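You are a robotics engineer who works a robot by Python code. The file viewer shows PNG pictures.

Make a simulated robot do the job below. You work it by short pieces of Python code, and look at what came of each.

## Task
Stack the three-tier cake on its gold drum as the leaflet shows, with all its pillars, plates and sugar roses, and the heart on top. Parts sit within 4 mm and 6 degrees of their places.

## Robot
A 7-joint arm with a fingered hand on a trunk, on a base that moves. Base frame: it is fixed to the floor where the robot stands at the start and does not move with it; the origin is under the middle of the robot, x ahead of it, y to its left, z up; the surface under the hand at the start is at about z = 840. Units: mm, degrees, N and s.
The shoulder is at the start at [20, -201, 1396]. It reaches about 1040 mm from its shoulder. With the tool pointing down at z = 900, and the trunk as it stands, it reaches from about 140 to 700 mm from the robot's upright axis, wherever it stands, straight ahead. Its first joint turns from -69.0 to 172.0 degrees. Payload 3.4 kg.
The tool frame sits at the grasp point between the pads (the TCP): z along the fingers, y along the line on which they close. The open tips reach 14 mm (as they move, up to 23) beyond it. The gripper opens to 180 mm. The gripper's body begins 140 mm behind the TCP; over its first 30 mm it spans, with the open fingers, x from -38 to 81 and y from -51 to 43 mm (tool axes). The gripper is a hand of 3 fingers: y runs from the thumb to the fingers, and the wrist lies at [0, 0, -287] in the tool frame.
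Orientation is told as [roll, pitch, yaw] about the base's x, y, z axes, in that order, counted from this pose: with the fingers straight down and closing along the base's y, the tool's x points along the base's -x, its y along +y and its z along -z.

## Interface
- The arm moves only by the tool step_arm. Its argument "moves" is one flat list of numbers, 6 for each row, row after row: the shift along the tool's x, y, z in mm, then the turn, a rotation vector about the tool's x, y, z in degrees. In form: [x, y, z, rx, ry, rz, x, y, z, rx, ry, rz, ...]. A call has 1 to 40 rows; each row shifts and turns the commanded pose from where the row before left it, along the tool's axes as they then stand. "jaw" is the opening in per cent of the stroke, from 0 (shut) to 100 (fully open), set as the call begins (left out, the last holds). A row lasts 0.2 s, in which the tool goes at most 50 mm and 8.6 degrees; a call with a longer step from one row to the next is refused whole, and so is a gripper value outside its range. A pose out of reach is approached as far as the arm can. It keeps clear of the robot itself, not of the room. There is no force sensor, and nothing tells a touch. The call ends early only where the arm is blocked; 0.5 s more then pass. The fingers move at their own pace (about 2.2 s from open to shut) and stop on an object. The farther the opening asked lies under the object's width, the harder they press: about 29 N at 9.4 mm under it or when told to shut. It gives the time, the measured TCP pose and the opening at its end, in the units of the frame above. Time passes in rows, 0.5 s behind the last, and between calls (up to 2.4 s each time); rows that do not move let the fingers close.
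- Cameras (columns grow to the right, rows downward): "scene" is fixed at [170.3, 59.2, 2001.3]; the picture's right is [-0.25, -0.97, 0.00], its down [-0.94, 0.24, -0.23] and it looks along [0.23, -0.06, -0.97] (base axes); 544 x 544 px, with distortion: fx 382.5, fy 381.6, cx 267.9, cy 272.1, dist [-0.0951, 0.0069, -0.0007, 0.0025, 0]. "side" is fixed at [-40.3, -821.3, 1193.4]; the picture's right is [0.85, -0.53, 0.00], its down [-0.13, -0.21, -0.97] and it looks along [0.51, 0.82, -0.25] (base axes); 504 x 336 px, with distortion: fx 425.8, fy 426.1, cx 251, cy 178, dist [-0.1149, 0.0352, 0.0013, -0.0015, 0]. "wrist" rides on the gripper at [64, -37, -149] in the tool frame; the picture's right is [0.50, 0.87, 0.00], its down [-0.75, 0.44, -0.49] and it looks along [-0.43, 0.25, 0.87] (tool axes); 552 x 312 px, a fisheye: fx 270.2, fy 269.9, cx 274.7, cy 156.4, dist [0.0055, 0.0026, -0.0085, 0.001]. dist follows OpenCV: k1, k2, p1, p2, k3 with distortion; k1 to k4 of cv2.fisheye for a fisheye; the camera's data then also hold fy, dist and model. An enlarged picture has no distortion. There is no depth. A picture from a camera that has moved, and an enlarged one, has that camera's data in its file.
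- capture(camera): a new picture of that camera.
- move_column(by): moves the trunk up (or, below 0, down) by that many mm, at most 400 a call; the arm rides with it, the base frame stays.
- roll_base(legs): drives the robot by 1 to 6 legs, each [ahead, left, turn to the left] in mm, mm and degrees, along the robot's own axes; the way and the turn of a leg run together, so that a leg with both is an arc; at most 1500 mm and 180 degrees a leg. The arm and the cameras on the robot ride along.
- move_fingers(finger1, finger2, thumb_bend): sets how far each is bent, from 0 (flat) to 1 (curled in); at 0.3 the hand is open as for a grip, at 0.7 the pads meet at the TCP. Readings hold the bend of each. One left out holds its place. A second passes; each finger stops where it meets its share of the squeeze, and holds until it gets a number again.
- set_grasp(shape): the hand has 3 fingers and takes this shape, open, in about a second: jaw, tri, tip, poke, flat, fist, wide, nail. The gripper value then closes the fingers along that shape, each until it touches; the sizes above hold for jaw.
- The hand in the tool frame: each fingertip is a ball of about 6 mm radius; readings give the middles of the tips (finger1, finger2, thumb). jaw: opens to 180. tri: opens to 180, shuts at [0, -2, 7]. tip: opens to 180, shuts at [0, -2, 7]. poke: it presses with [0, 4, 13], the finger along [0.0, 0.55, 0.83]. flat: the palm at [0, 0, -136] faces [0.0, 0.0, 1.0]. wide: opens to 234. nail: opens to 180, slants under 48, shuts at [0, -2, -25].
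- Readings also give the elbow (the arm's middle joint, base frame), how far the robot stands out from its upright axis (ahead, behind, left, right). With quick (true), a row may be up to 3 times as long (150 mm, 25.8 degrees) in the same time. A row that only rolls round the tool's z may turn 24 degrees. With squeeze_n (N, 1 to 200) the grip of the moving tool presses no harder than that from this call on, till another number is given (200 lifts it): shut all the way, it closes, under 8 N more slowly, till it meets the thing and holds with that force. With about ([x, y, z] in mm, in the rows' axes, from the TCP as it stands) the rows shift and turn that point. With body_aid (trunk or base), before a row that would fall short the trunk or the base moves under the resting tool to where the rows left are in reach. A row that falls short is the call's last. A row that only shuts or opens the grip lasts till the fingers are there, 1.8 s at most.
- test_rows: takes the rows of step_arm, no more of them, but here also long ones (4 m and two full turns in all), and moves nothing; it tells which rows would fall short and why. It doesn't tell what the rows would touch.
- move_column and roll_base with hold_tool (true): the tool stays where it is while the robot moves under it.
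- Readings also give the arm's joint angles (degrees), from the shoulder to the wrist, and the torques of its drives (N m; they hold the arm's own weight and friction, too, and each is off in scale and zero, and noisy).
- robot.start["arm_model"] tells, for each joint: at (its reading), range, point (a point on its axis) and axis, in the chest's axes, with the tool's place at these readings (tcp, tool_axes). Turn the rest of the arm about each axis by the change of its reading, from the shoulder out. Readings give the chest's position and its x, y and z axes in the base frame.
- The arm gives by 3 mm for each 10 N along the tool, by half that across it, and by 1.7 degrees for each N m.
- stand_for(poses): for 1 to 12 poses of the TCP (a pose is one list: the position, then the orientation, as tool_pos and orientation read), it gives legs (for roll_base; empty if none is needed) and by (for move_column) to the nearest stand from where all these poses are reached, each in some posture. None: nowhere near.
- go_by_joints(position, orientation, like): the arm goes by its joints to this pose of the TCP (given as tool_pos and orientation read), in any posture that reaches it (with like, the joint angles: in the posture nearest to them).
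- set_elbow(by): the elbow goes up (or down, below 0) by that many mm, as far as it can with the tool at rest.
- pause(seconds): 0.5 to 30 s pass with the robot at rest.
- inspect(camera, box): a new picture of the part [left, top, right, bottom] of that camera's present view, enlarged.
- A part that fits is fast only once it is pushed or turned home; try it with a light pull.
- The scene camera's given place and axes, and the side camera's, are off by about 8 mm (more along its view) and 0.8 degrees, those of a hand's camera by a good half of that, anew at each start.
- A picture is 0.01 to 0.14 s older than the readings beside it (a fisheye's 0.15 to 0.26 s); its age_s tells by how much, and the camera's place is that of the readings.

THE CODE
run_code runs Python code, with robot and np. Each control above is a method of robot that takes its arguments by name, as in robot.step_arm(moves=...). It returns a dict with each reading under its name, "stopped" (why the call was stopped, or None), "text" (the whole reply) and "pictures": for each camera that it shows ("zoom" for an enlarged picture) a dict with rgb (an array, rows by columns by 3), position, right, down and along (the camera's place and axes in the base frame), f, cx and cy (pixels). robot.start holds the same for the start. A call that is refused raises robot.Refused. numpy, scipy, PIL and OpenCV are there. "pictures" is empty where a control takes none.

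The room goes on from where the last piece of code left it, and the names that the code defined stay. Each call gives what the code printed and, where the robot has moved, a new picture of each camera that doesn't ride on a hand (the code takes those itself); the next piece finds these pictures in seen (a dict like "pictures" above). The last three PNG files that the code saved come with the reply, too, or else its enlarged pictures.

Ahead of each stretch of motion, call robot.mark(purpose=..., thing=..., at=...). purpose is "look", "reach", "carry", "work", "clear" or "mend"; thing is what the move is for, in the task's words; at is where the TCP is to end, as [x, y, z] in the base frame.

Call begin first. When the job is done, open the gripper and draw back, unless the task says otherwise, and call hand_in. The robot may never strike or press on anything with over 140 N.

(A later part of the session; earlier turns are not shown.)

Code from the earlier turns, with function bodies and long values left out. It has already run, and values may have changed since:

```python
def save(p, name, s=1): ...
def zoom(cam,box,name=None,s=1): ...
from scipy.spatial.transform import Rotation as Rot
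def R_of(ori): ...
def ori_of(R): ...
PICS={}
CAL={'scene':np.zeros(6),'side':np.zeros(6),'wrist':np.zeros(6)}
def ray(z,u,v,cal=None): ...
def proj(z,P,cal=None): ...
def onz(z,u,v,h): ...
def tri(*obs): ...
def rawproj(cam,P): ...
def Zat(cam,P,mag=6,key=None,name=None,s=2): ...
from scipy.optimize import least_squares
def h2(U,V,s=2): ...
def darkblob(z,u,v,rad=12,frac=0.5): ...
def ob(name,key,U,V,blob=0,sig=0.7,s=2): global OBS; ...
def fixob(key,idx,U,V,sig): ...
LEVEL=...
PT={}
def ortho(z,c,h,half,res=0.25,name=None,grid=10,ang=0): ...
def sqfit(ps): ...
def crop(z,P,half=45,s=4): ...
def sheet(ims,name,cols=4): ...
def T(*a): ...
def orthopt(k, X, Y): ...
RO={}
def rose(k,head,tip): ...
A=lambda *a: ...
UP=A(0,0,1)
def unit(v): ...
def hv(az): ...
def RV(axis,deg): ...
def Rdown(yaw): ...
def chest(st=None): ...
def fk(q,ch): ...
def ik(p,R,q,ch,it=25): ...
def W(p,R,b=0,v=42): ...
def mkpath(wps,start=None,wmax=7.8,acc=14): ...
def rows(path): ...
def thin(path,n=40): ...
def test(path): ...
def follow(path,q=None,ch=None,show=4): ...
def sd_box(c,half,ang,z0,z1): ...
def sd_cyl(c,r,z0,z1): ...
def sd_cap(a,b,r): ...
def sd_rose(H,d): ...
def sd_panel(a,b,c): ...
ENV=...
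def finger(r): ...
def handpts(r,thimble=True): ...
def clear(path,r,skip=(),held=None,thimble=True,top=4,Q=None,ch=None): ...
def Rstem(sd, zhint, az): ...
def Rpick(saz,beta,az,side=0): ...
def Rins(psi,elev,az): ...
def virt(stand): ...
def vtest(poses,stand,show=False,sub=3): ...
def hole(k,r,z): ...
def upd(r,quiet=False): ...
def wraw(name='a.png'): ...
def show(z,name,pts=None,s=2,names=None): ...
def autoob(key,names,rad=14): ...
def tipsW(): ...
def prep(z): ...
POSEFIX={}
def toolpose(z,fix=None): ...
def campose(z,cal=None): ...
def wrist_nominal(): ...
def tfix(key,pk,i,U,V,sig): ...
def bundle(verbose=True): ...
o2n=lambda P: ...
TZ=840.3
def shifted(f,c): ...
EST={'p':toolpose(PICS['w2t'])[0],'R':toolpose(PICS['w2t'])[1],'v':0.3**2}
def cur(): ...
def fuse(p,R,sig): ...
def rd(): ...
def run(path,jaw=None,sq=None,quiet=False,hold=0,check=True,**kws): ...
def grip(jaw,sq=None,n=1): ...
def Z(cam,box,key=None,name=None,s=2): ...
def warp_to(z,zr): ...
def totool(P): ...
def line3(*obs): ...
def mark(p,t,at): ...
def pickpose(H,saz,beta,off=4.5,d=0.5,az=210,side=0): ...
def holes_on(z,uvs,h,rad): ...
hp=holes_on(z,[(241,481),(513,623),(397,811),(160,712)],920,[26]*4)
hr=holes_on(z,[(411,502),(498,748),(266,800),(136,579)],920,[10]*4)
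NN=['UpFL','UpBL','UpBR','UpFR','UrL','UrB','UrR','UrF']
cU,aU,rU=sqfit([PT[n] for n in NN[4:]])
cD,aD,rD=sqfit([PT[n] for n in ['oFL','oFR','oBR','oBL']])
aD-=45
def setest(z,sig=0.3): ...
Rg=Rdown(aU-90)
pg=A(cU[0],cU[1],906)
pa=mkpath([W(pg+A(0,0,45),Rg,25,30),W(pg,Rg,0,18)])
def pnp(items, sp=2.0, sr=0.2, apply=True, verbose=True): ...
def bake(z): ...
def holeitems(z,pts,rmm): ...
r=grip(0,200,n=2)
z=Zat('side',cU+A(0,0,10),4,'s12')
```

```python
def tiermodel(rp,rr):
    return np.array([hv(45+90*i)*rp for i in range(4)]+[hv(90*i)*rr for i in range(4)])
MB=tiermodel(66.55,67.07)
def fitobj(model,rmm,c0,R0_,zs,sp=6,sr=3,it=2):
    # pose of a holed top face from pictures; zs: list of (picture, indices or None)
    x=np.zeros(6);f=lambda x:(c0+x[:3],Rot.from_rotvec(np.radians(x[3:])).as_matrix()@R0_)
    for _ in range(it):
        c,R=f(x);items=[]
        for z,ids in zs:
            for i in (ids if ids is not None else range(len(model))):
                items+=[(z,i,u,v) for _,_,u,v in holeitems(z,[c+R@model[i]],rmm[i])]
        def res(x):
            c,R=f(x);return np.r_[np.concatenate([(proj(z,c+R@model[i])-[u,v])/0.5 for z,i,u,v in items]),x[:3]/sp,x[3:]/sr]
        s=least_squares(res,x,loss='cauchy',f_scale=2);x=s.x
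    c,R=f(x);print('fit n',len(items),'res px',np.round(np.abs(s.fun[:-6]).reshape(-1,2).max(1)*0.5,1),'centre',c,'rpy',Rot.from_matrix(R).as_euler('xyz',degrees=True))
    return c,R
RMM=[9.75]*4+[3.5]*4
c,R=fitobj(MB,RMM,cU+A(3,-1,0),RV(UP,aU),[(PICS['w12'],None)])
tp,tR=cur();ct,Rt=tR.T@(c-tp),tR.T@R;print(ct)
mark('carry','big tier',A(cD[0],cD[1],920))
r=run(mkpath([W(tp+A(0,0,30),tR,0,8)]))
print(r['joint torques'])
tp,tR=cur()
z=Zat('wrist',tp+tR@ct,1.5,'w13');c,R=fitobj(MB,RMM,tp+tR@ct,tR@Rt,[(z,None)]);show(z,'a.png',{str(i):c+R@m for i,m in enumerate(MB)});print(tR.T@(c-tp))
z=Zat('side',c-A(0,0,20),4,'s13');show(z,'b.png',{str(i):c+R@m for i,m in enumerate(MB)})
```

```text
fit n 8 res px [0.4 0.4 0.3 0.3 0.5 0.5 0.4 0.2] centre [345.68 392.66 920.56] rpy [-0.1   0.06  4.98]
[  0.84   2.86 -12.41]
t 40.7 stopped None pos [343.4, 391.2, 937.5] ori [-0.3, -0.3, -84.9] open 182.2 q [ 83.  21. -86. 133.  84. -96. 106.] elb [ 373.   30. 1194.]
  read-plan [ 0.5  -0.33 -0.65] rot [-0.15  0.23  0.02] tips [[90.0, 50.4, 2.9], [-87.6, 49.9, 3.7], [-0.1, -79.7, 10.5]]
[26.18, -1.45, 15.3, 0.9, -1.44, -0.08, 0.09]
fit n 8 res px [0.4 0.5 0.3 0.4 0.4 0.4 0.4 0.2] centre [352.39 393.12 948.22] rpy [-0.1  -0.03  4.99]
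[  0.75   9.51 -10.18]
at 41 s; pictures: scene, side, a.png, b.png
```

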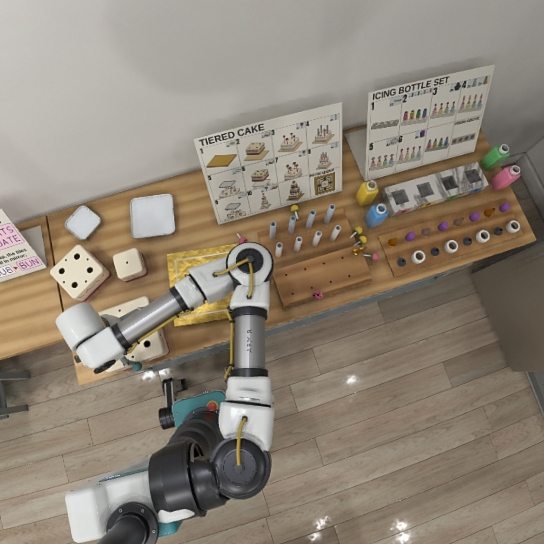

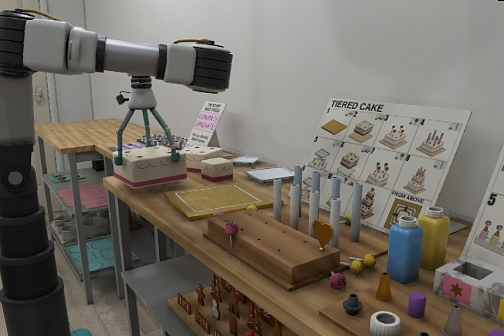

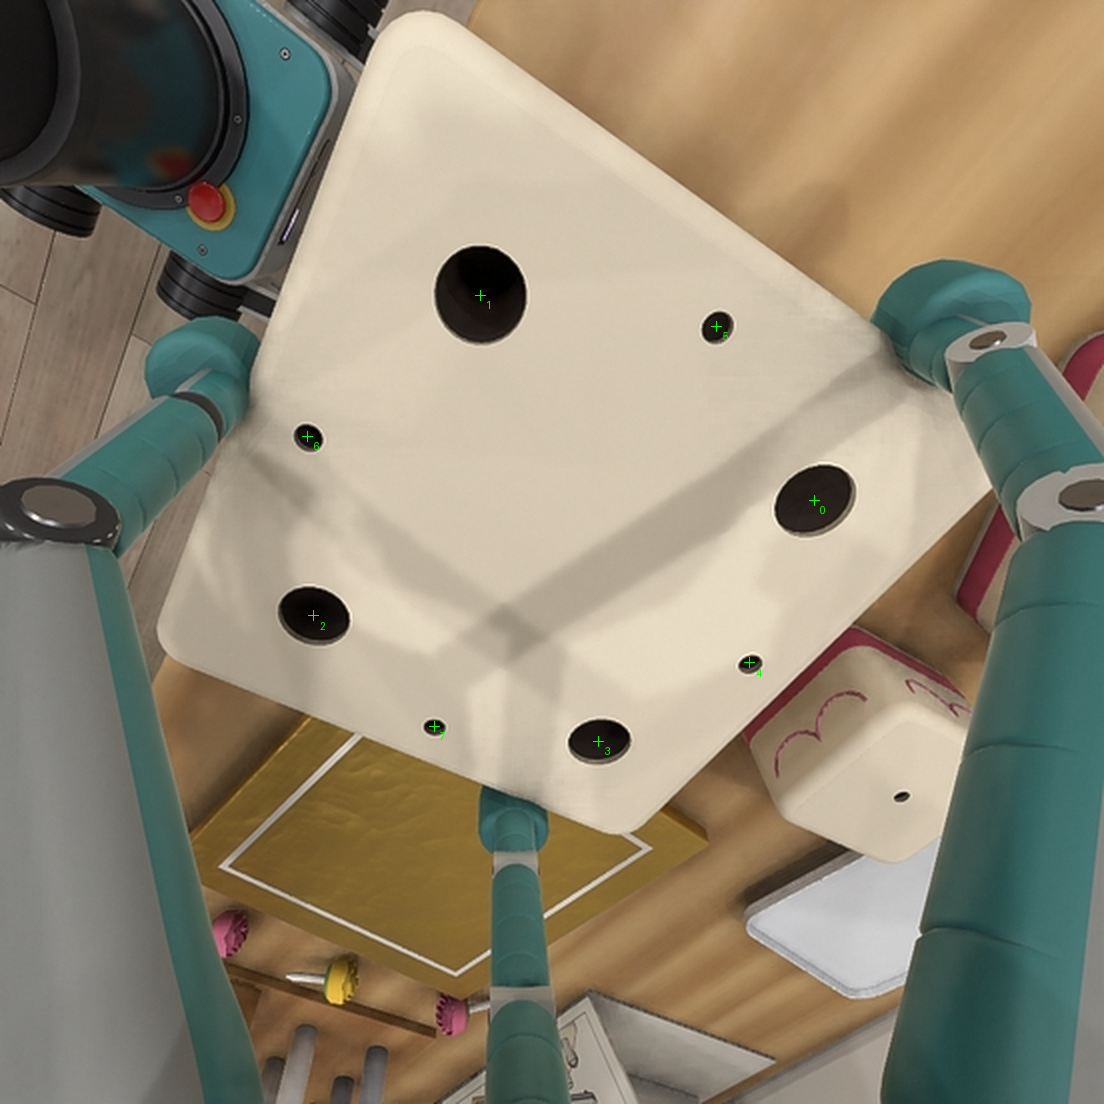

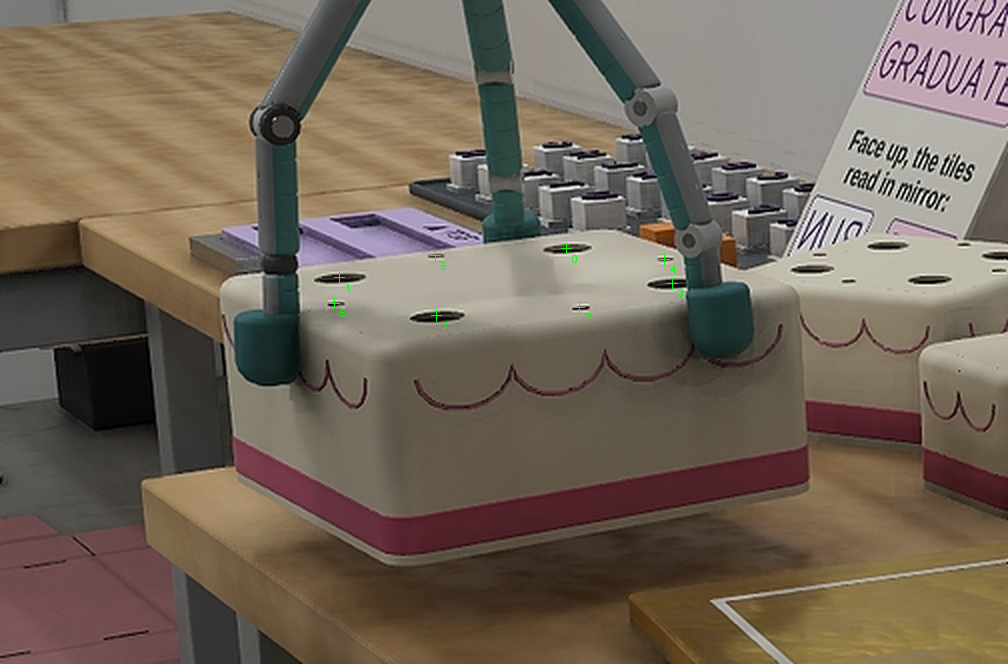

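```python
tp,tR=cur();ct,Rt=tR.T@(c-tp),tR.T@R
def measure_held(key,model,rmm,guess=A(0,0,0)):
    global ct,Rt
    tp,tR=cur();z=Zat('wrist',tp+tR@ct,1.5,key)
    c,R=fitobj(model,rmm,tp+tR@(ct+guess),tR@Rt,[(z,[0,1,2,3])],sp=12,it=3)
    c,R=fitobj(model,rmm,c,R,[(z,None)]);tp,tR=cur();old=ct;ct,Rt=tR.T@(c-tp),tR.T@R;print('in hand',ct,'change',ct-old);return z,c,R,ct-old
z,c,R,ch=measure_held('w14',MB,RMM,A(0,2,0))
def place_pose(ctarget,yaw):
    Rn=RV(UP,yaw)@Rt.T;return ctarget-Rn@ct,Rn
if ct[1]>24 or ct[2]>-3:
    print('slipping: set down here');tp,tR=cur();r=run(mkpath([W(tp+A(0,0,920-c[2]),tR,0,10)]),check=False)
else:
    pq,Rq=place_pose(A(cD[0],cD[1],932.3+7),aD);tp,tR=cur()
    r=run(mkpath([W(A(pq[0],pq[1],tp[2]),Rq,12,32),W(pq,Rq,0,10)],acc=10),check=False)
    z,c,R,ch2=measure_held('w15',MB,RMM,ch*0.8)
    show(z,'a.png',{**{str(i):c+R@m for i,m in enumerate(MB)},**{n:PT[n] for n in('oFL','oFR','oBL','oBR','Sh')}})
    if np.linalg.norm(ch2)>1.5:
        pq,Rq=place_pose(A(cD[0],cD[1],932.3-0.5),aD)
        r=run(mkpath([W(pq,Rq,0,6)]),check=False)
        z,c,R,ch3=measure_held('w16',MB,RMM)
    zs=Zat('side',c-A(0,0,40),3.5,'s15');show(zs,'b.png',{str(i):c+R@m for i,m in enumerate(MB)})
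    zc=Zat('scene',c-A(0,0,40),4,'c15');show(zc,'c.png',{str(i):c+R@m for i,m in enumerate(MB)})
```

```text
fit n 4 res px [0.  0.  0.1 0.1] centre [352.28 393.29 948.08] rpy [-0.14  0.04  4.99]
fit n 8 res px [0.4 0.4 0.3 0.3 0.4 0.4 0.4 0.2] centre [352.38 393.16 948.18] rpy [-0.11 -0.01  5.  ]
in hand [  0.88   9.43 -10.22] change [ 0.04 -0.01  0.04]
t 43.6 stopped None pos [447.1, 153.4, 926.6] ori [0.0, -0.1, -95.5] open 181.9 q [ 81.  55. -84. 130.  84. -92.  80.] elb [ 252. -158. 1206.]
  read-plan [ 1.85 -0.05 -2.52] rot [-0.02 -0.21  0.33] tips [[90.4, 50.4, 1.3], [-87.6, 49.9, 3.7], [0.9, -79.6, 10.4]]
fit n 4 res px [0.1 0.1 0.2 0.1] centre [456.89 152.17 936.52] rpy [ 0.14 -0.37 -5.74]
fit n 8 res px [0.3 0.5 0.3 0.3 0.4 0.4 0.3 0.2] centre [456.91 152.04 936.64] rpy [ 0.17 -0.37 -5.76]
in hand [  0.77  10.06 -10.08] change [-0.1   0.64  0.14]
at 44 s; pictures: scene, side, a.png, b.png, c.png
```

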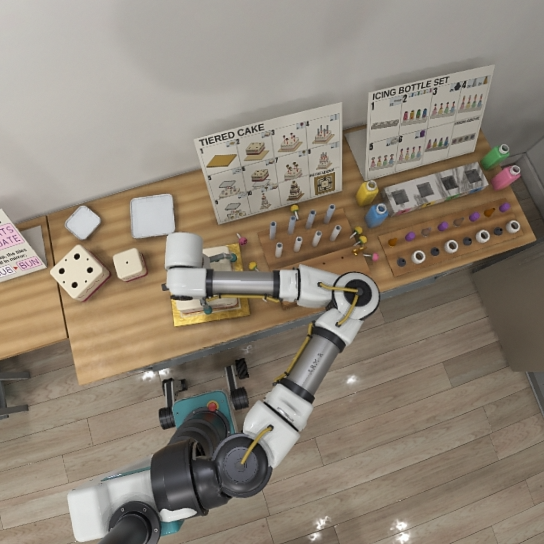

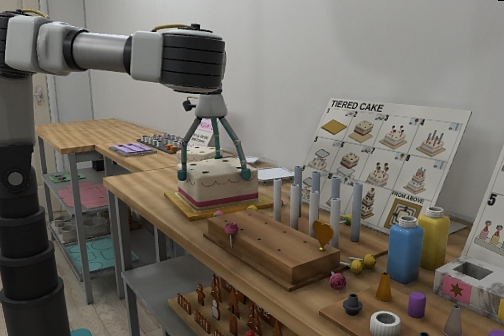

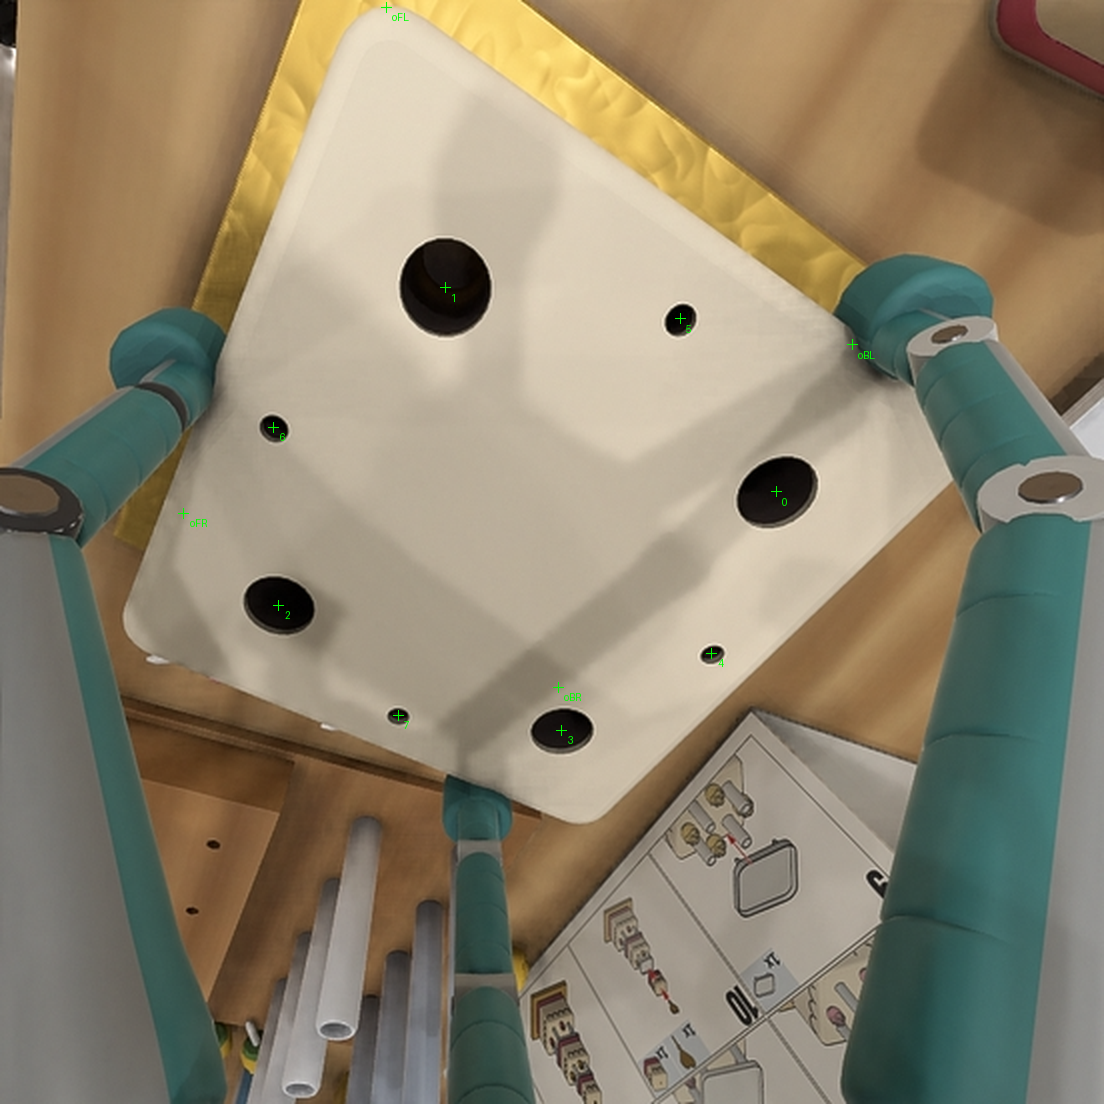

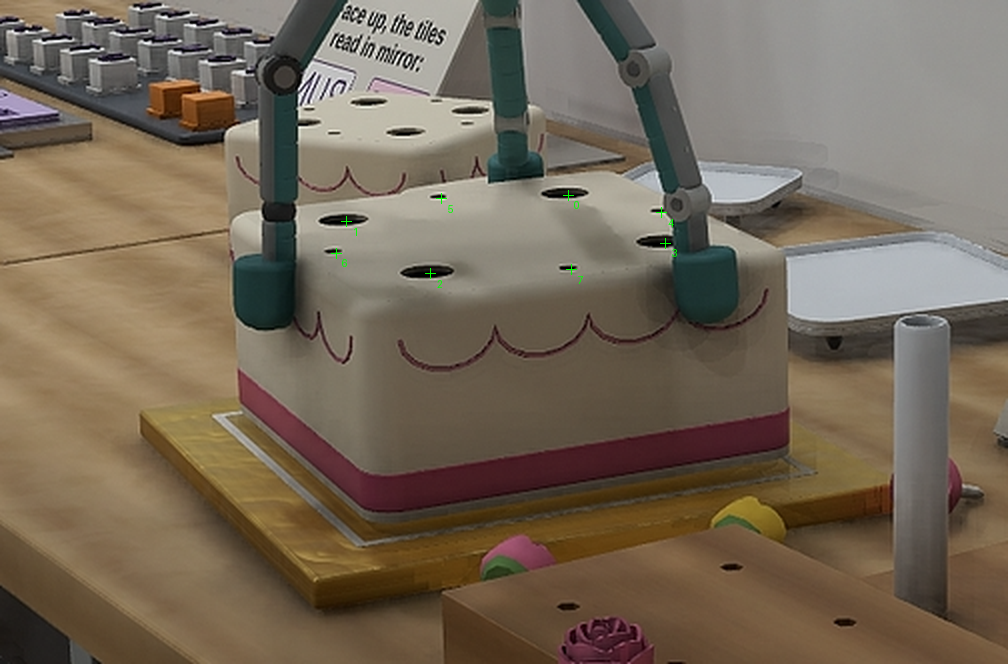

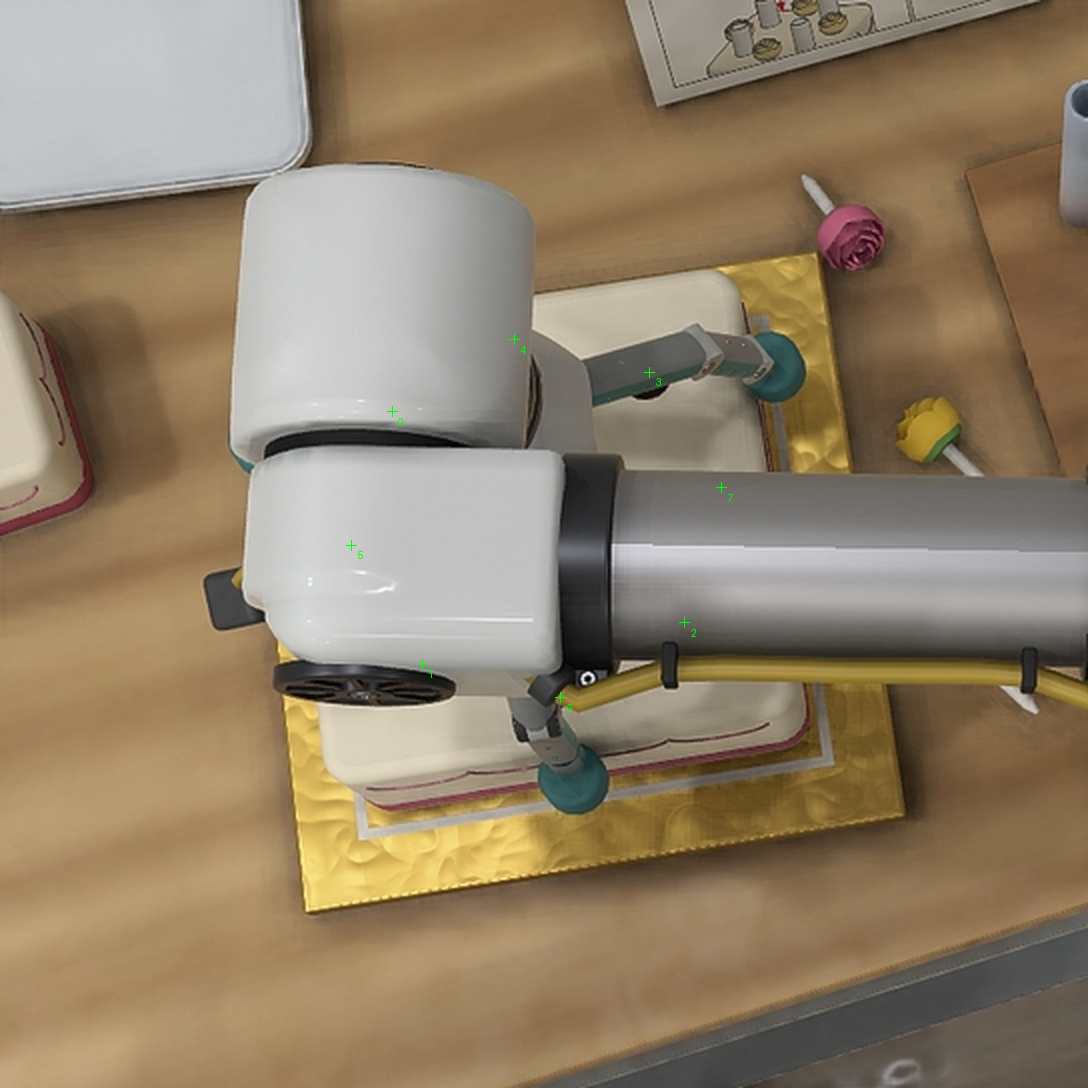

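```python
za=Zat('wrist',A(430,-120,900),3,'w15a');zb=Zat('wrist',PT['Sh'],3,'w15b');zc=Zat('wrist',A(340,280,852),3,'w15c')
sheet([show(za,None,PT,s=1),show(zb,None,PT,s=1),show(zc,None,PT,s=1)],'a.png',2)
zs=Zat('side',c,6,'s15b');show(zs,'b.png',{str(i):c+R@m for i,m in enumerate(MB)})
show(za,'c.png',PT)
```

```text
at 44 s; pictures: a.png, b.png, c.png
```

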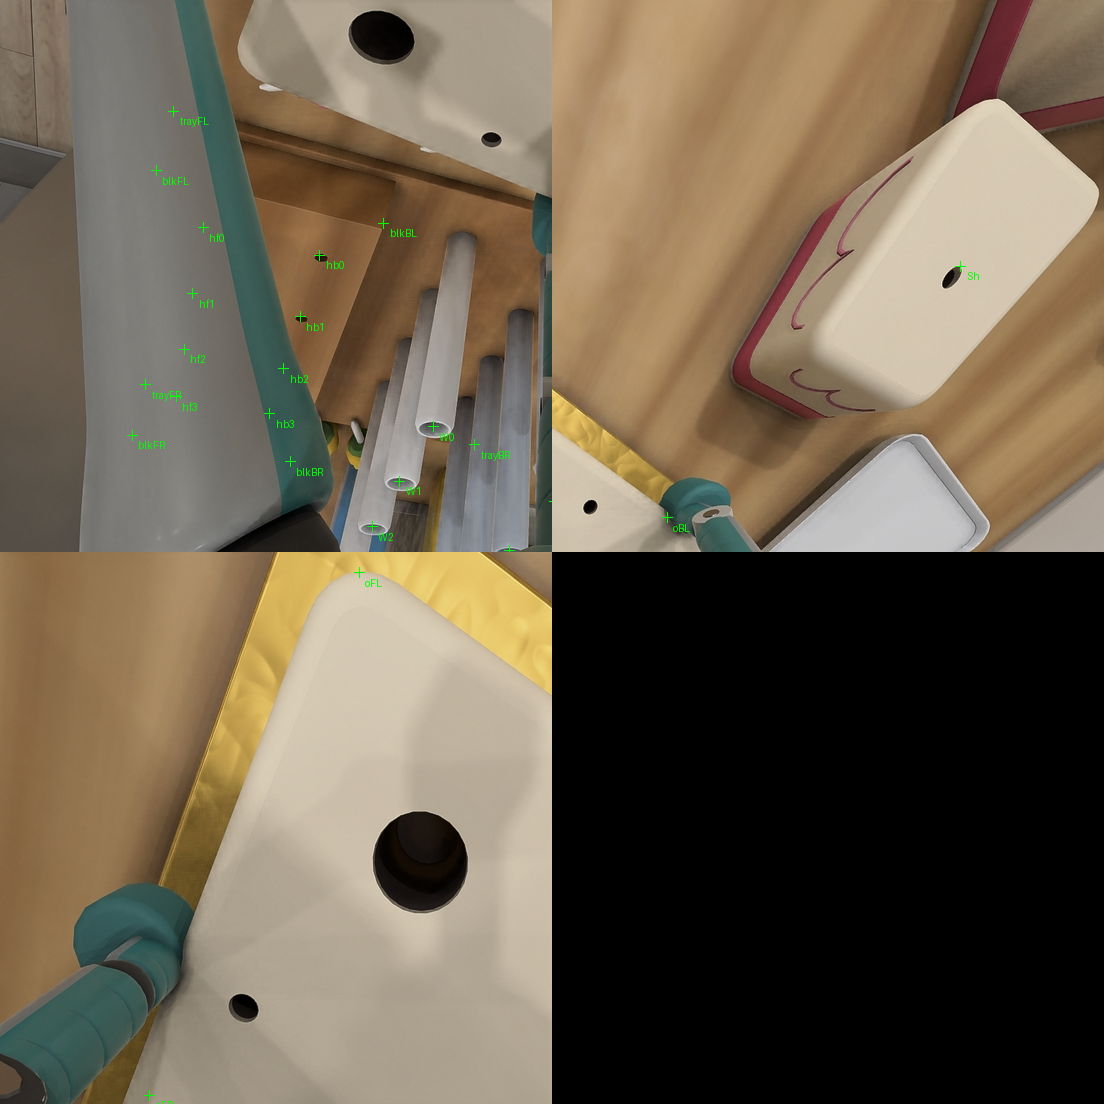

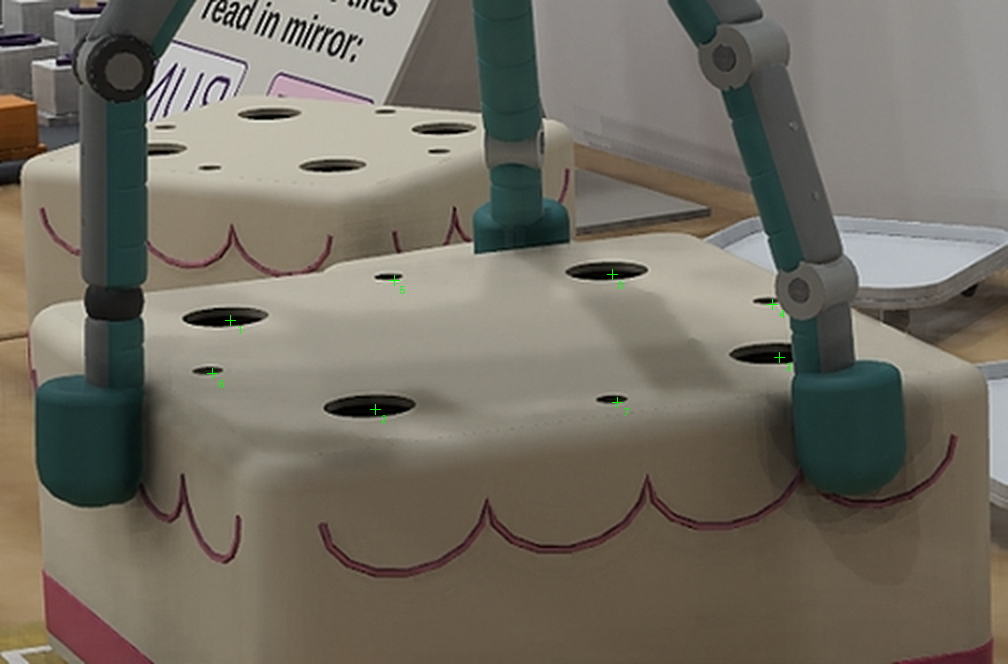

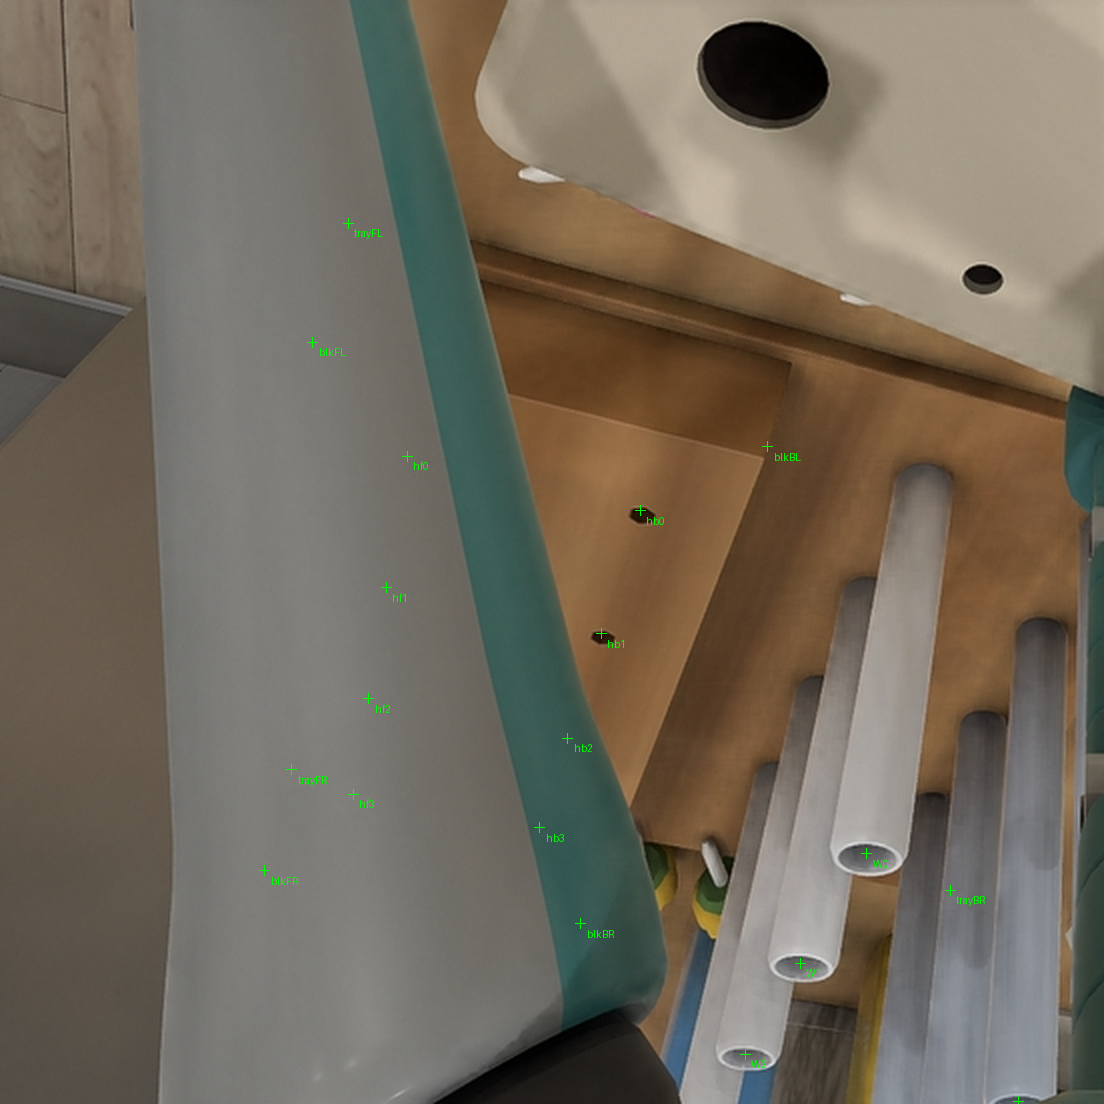

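```python
def pnp(items,titems=(),sp=2.0,sr=0.2,apply=True,zref=None):
    # items: (wrist picture, world point,u,v); titems: (fixed-camera picture, tool point,u,v)
    zref=zref or items[0][0]
    def res(x):
        c=dict(CAL,fix=x);tp,tR=toolpose(zref,x)
        return np.r_[np.concatenate([(proj(z,P,c)-[u,v])/0.6 for z,P,u,v in items]+[(proj(z,tp+tR@P)-[u,v])/0.6 for z,P,u,v in titems]),x[:3]/sp,x[3:]/sr]
    s=least_squares(res,np.zeros(6),loss='soft_l1',f_scale=2);POSEFIX[zref['pid']]=s.x
    print('pnp fix',s.x,'res px',np.round(np.abs(s.fun[:-6]).reshape(-1,2).max(1)*0.6,1),'pose',toolpose(zref)[0])
    if apply: setest(zref,0.3);bake(zref)
    else: POSEFIX.pop(zref['pid'])
    return s.x
it=holeitems(za,[PT['hb0'],PT['hb1']],3.5)+[(za,PT[n],*h2(U,V)) for n,(U,V) in {'W0':(868,858),'W1':(801,967),'W2':(746,1058)}.items()]+[(zb,PT['Sh'],*darkblob(zb,399,278,16))]
ti=[(zs,ct+Rt@MB[i],*h2(U,V)) for i,(U,V) in {0:(606.5,271),1:(225.5,317.5),2:(369.5,406),5:(388.5,276.5),6:(207.5,370.5),7:(611.5,399)}.items()]
pnp(it,ti)
tp,tR=cur();print('tier centre',tp+tR@ct,Rot.from_matrix(tR@Rt).as_euler('xyz',degrees=True),'drum',cD,aD)
```

```text
pnp fix [-0.63  1.79  0.65  0.15 -0.15  0.  ] res px [0.6 0.7 0.4 0.1 0.2 2.6 0.6 0.7 0.5 0.4 0.4 0.4] pose [446.19 154.04 927.21]
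tier centre [456.25 153.8  937.32] [ 0.34 -0.51 -5.76] drum [454.75 153.37 852.35] -5.909613824994096
at 44 s; pictures: none, as the robot has not moved
```

```python
pq,Rq=place_pose(A(cD[0],cD[1],932.05-1.5),aD)
mark('carry','big tier',pq)
r=run(mkpath([W(pq+A(0,0,4),Rq,1,3),W(pq,Rq,0,3)]),check=False);print(r['joint torques'])
mark('clear','big tier',pq+A(0,0,60))
r=grip(95);print(r['joint torques'])
tp,tR=cur();z=Zat('wrist',tp+tR@ct,1.5,'w16');za=Zat('wrist',A(430,-120,900),3,'w16a')
zs=Zat('side',A(455,153,890),3.5,'s16');show(zs,'b.png',{str(i):A(cD[0],cD[1],932)+RV(UP,aD)@m for i,m in enumerate(MB)})
show(z,'a.png',{str(i):A(cD[0],cD[1],932)+RV(UP,aD)@m for i,m in enumerate(MB)})
```

```text
t 44.7 stopped None pos [446.5, 152.7, 921.4] ori [-0.4, -0.3, -95.6] open 181.9 q [ 81.  54. -84. 130.  83. -92.  80.] elb [ 254. -155. 1202.]
  read-plan [ 1.9  -0.89  0.86] rot [-0.09  0.06  0.16] tips [[90.4, 50.4, 1.3], [-87.6, 49.9, 3.7], [-0.1, -79.7, 10.9]]
[23.59, 1.17, 14.45, 1.01, -1.21, 0.16, 0.03]
grip: t 46.4 open 223.7 tips [[103.2, 59.5, -8.0], [-101.9, 58.6, -8.5], [0.0, -116.3, -7.1]] pos [445.4, 152.5, 921.3] None
[18.61, 2.1, 9.88, 0.23, -0.54, 0.0, 0.05]
at 46 s; pictures: scene, side, b.png, a.png
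```

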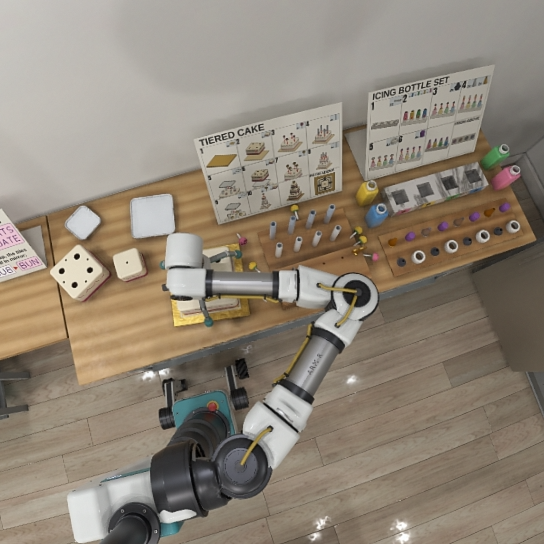

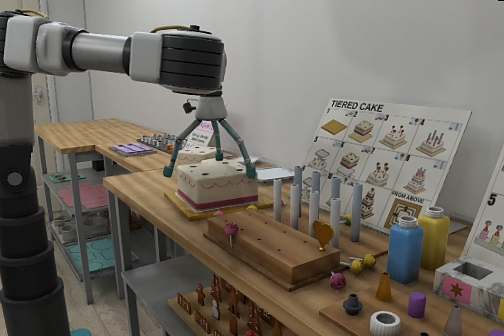

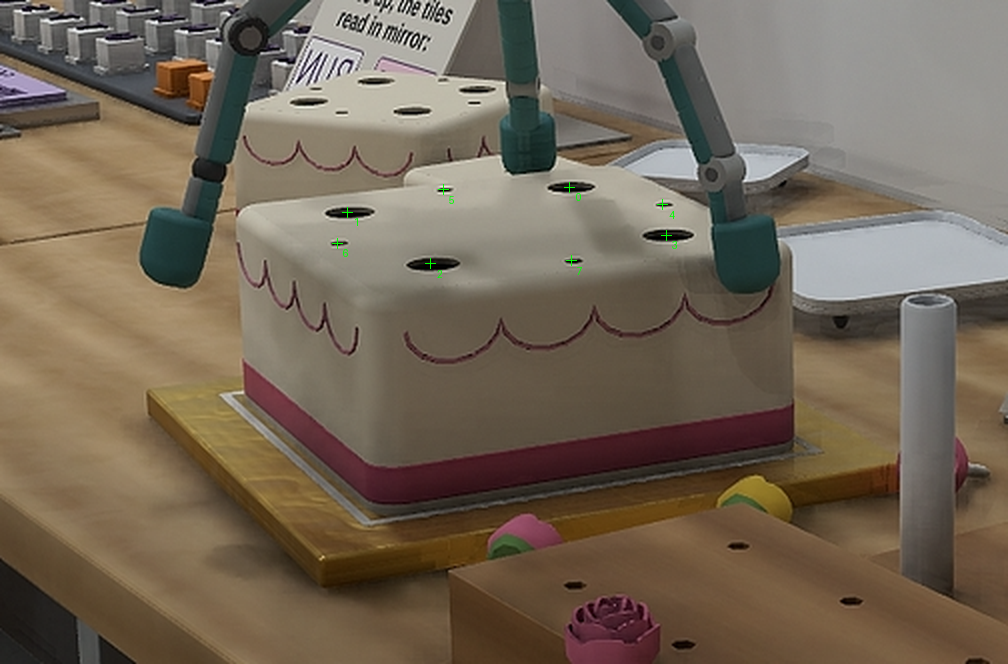

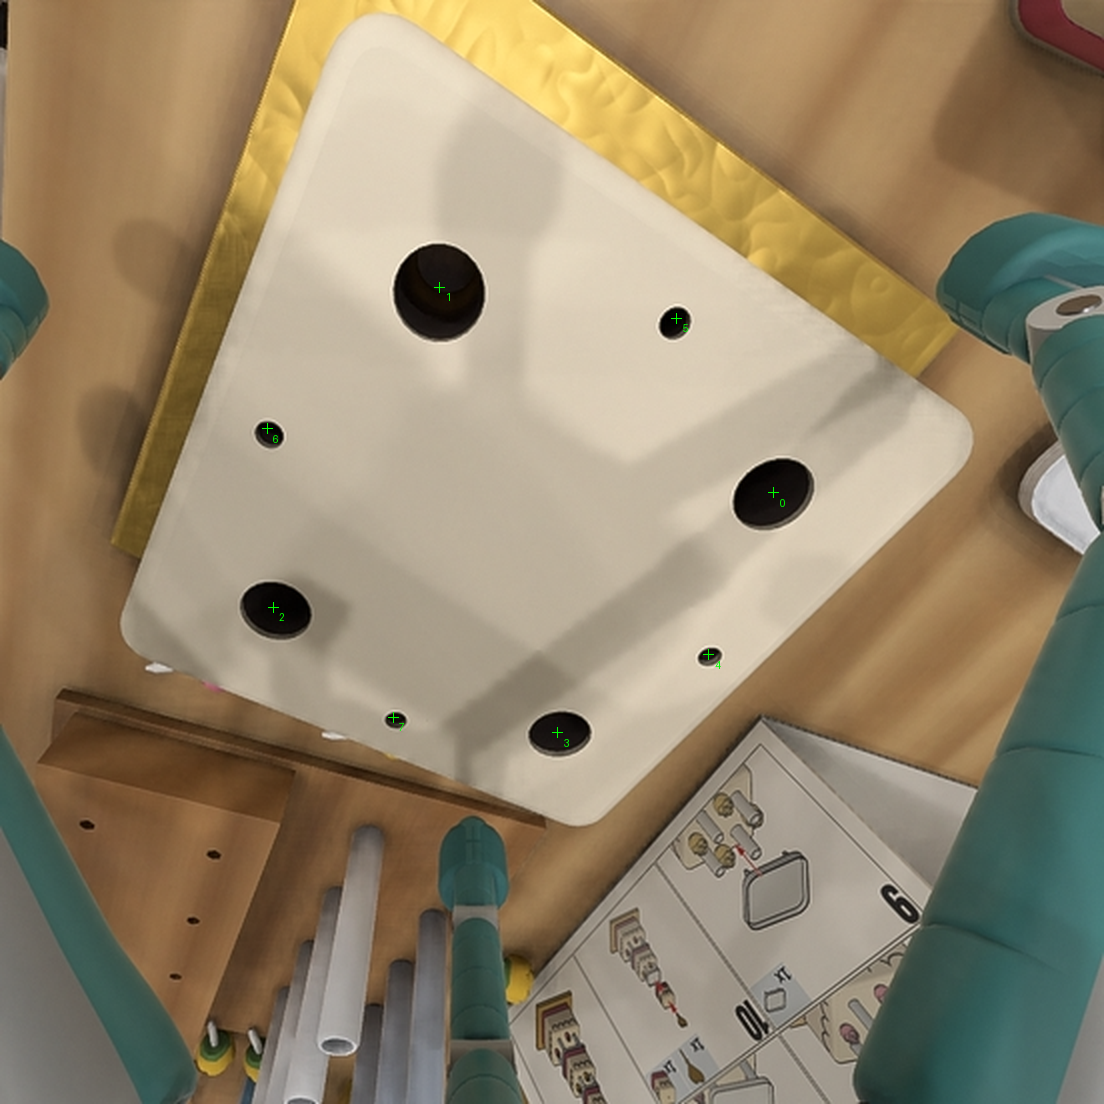

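```python
it=holeitems(za,[PT['hb0'],PT['hb1'],PT['hb2'],PT['hf0']],3.5)
cT=A(cD[0],cD[1],932.05)
zs=Zat('side',cT,6,'s16b')
c,R=fitobj(MB,RMM,cT,RV(UP,aD),[(z,None)]);tp,tR=cur();ct,Rt=tR.T@(c-tp),tR.T@R
ti=[(zs,tR.T@(P-tp),u,v) for _,P,u,v in holeitems(zs,[c+R@MB[i] for i in (0,1,2,3)],9)+holeitems(zs,[c+R@MB[i] for i in (4,5,6,7)],3.5)]
pnp(it,ti);tp,tR=cur();cT=tp+tR@ct;print(cT,Rot.from_matrix(tR@Rt).as_euler('xyz',degrees=True));aT=Rot.from_matrix(tR@Rt).as_euler('xyz',degrees=True)[2]
ENV['big']=sd_box(cT,A(84.7,84.7),aT,852,932.2)
def clear_t(path,r0,r1,**kw):
    out={}
    for i,ps in enumerate(path):
        t=max(0,i*0.2);r_=max(r1,r0-38*t) if r1<r0 else min(r1,r0+45*(t+0.3))
        for d,k,n,_ in clear([ps],r_,top=6,**kw):
            if k not in out or d<out[k][0]: out[k]=(d,k,n,i)
    return sorted(out.values())[:5]
H,d=RO['P2'];pp,Rp=pickpose(H,19,7,off=3.5,d=0.5)
print('at grasp',clear([(pp,Rp)],26.5,thimble=False,top=6),clear([(pp,Rp)],16,thimble=False,skip=('P2',)))
pa=mkpath([W(tp+A(0,0,62),tR,30,30),W(A(535,40,990),Rdown(20),50),W(pp-Rp[:,2]*50,Rp)]);print(len(pa),clear_t(pa,118,26.5,thimble=False),test(pa))
```

```text
fit n 8 res px [0.3 0.5 0.3 0.3 0.3 0.4 0.3 0.3] centre [455.35 152.53 931.4 ] rpy [-0.05  0.01 -5.56]
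pnp fix [-0.21  0.21  0.62  0.04 -0.01 -0.22] res px [0.2 0.1 0.3 0.2 0.4 0.3 0.4 0.2 0.1 0.2 0.1 0.3] pose [444.55 153.63 921.32]
[455.13 152.7  932.02] [-0.01  0.   -5.78]
at grasp [(2.9, 'drum', 'f1_0', 0), (3.5, 'P2', 'f0_0', 0), (3.6, 'table', 'f0_0', 0), (22.6, 'Y1', 'f0_1', 0), (23.3, 'big', 'f1_2', 0), (25.0, 'B0', 'cam', 0)] [(1.9, 'drum', 'f1_0', 0), (5.0, 'table', 'f0_0', 0), (23.0, 'big', 'f1_2', 0), (25.0, 'B0', 'cam', 0)]
24 [(4.8, 'big', 'f0_0', 1), (35.1, 'P2', 'f0_0', 23), (46.1, 'drum', 'f1_0', 23), (50.0, 'B0', 'f2_1', 21), (53.2, 'table', 'f0_0', 23)] every row is in reach
at 46 s; pictures: scene, side, 268_zoom.png
```

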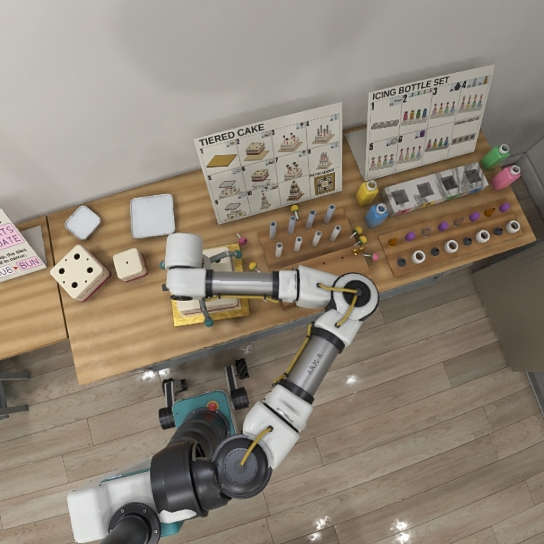

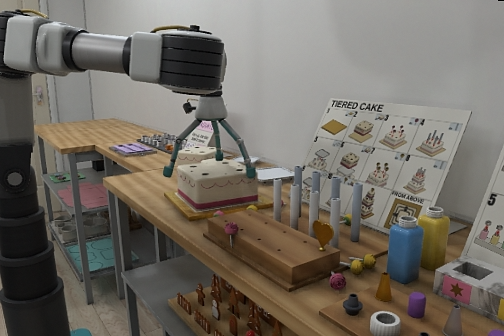

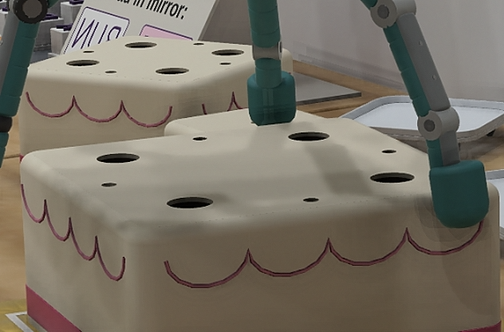

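```python
tp,tR=cur();mark('clear','big tier',tp+A(0,0,50))
run(mkpath([W(tp+A(0,0,50),tR,0,30)]),quiet=True)
mark('reach','pink sugar rose by the drum corner',pp)
pa=mkpath([W(A(530,50,990),Rdown(15),50),W(pp-Rp[:,2]*45,Rp)]);print(len(pa),clear_t(pa,118,26.5,thimble=False))
r=run(pa,jaw=41/2.34)
print(r['bend'],r['shape'])
z=Zat('wrist',H,2.2,'w17');show(z,'a.png',{**PT,'P2':H,'tip':H+38.4*d,**tipsW()})
zc=Zat('scene',cT,4,'c17');show(zc,'b.png',{str(i):cT+RV(UP,aT)@m for i,m in enumerate(MB)})
```

```text
22 [(20.9, 'big', 'f1_0', 18), (30.6, 'P2', 'f0_0', 21), (41.2, 'drum', 'f1_0', 21), (48.2, 'table', 'f0_0', 21), (50.0, 'B0', 'f2_1', 19)]
t 52.4 stopped None pos [557.3, 11.3, 905.6] ori [-3.5, -5.7, 49.4] open 41.1 q [ 78.  62. -82. 110.  79. -82. -92.] elb [ 211. -186. 1204.]
  read-plan [ 1.5  -1.57  0.21] rot [-0.26  0.24  0.22] tips [[22.9, 13.6, 6.7], [-23.4, 13.1, 6.7], [0.2, -26.9, 6.0]]
[0.61, 0.61, 0.61] wide
at 52 s; pictures: scene, side, a.png, b.png
```

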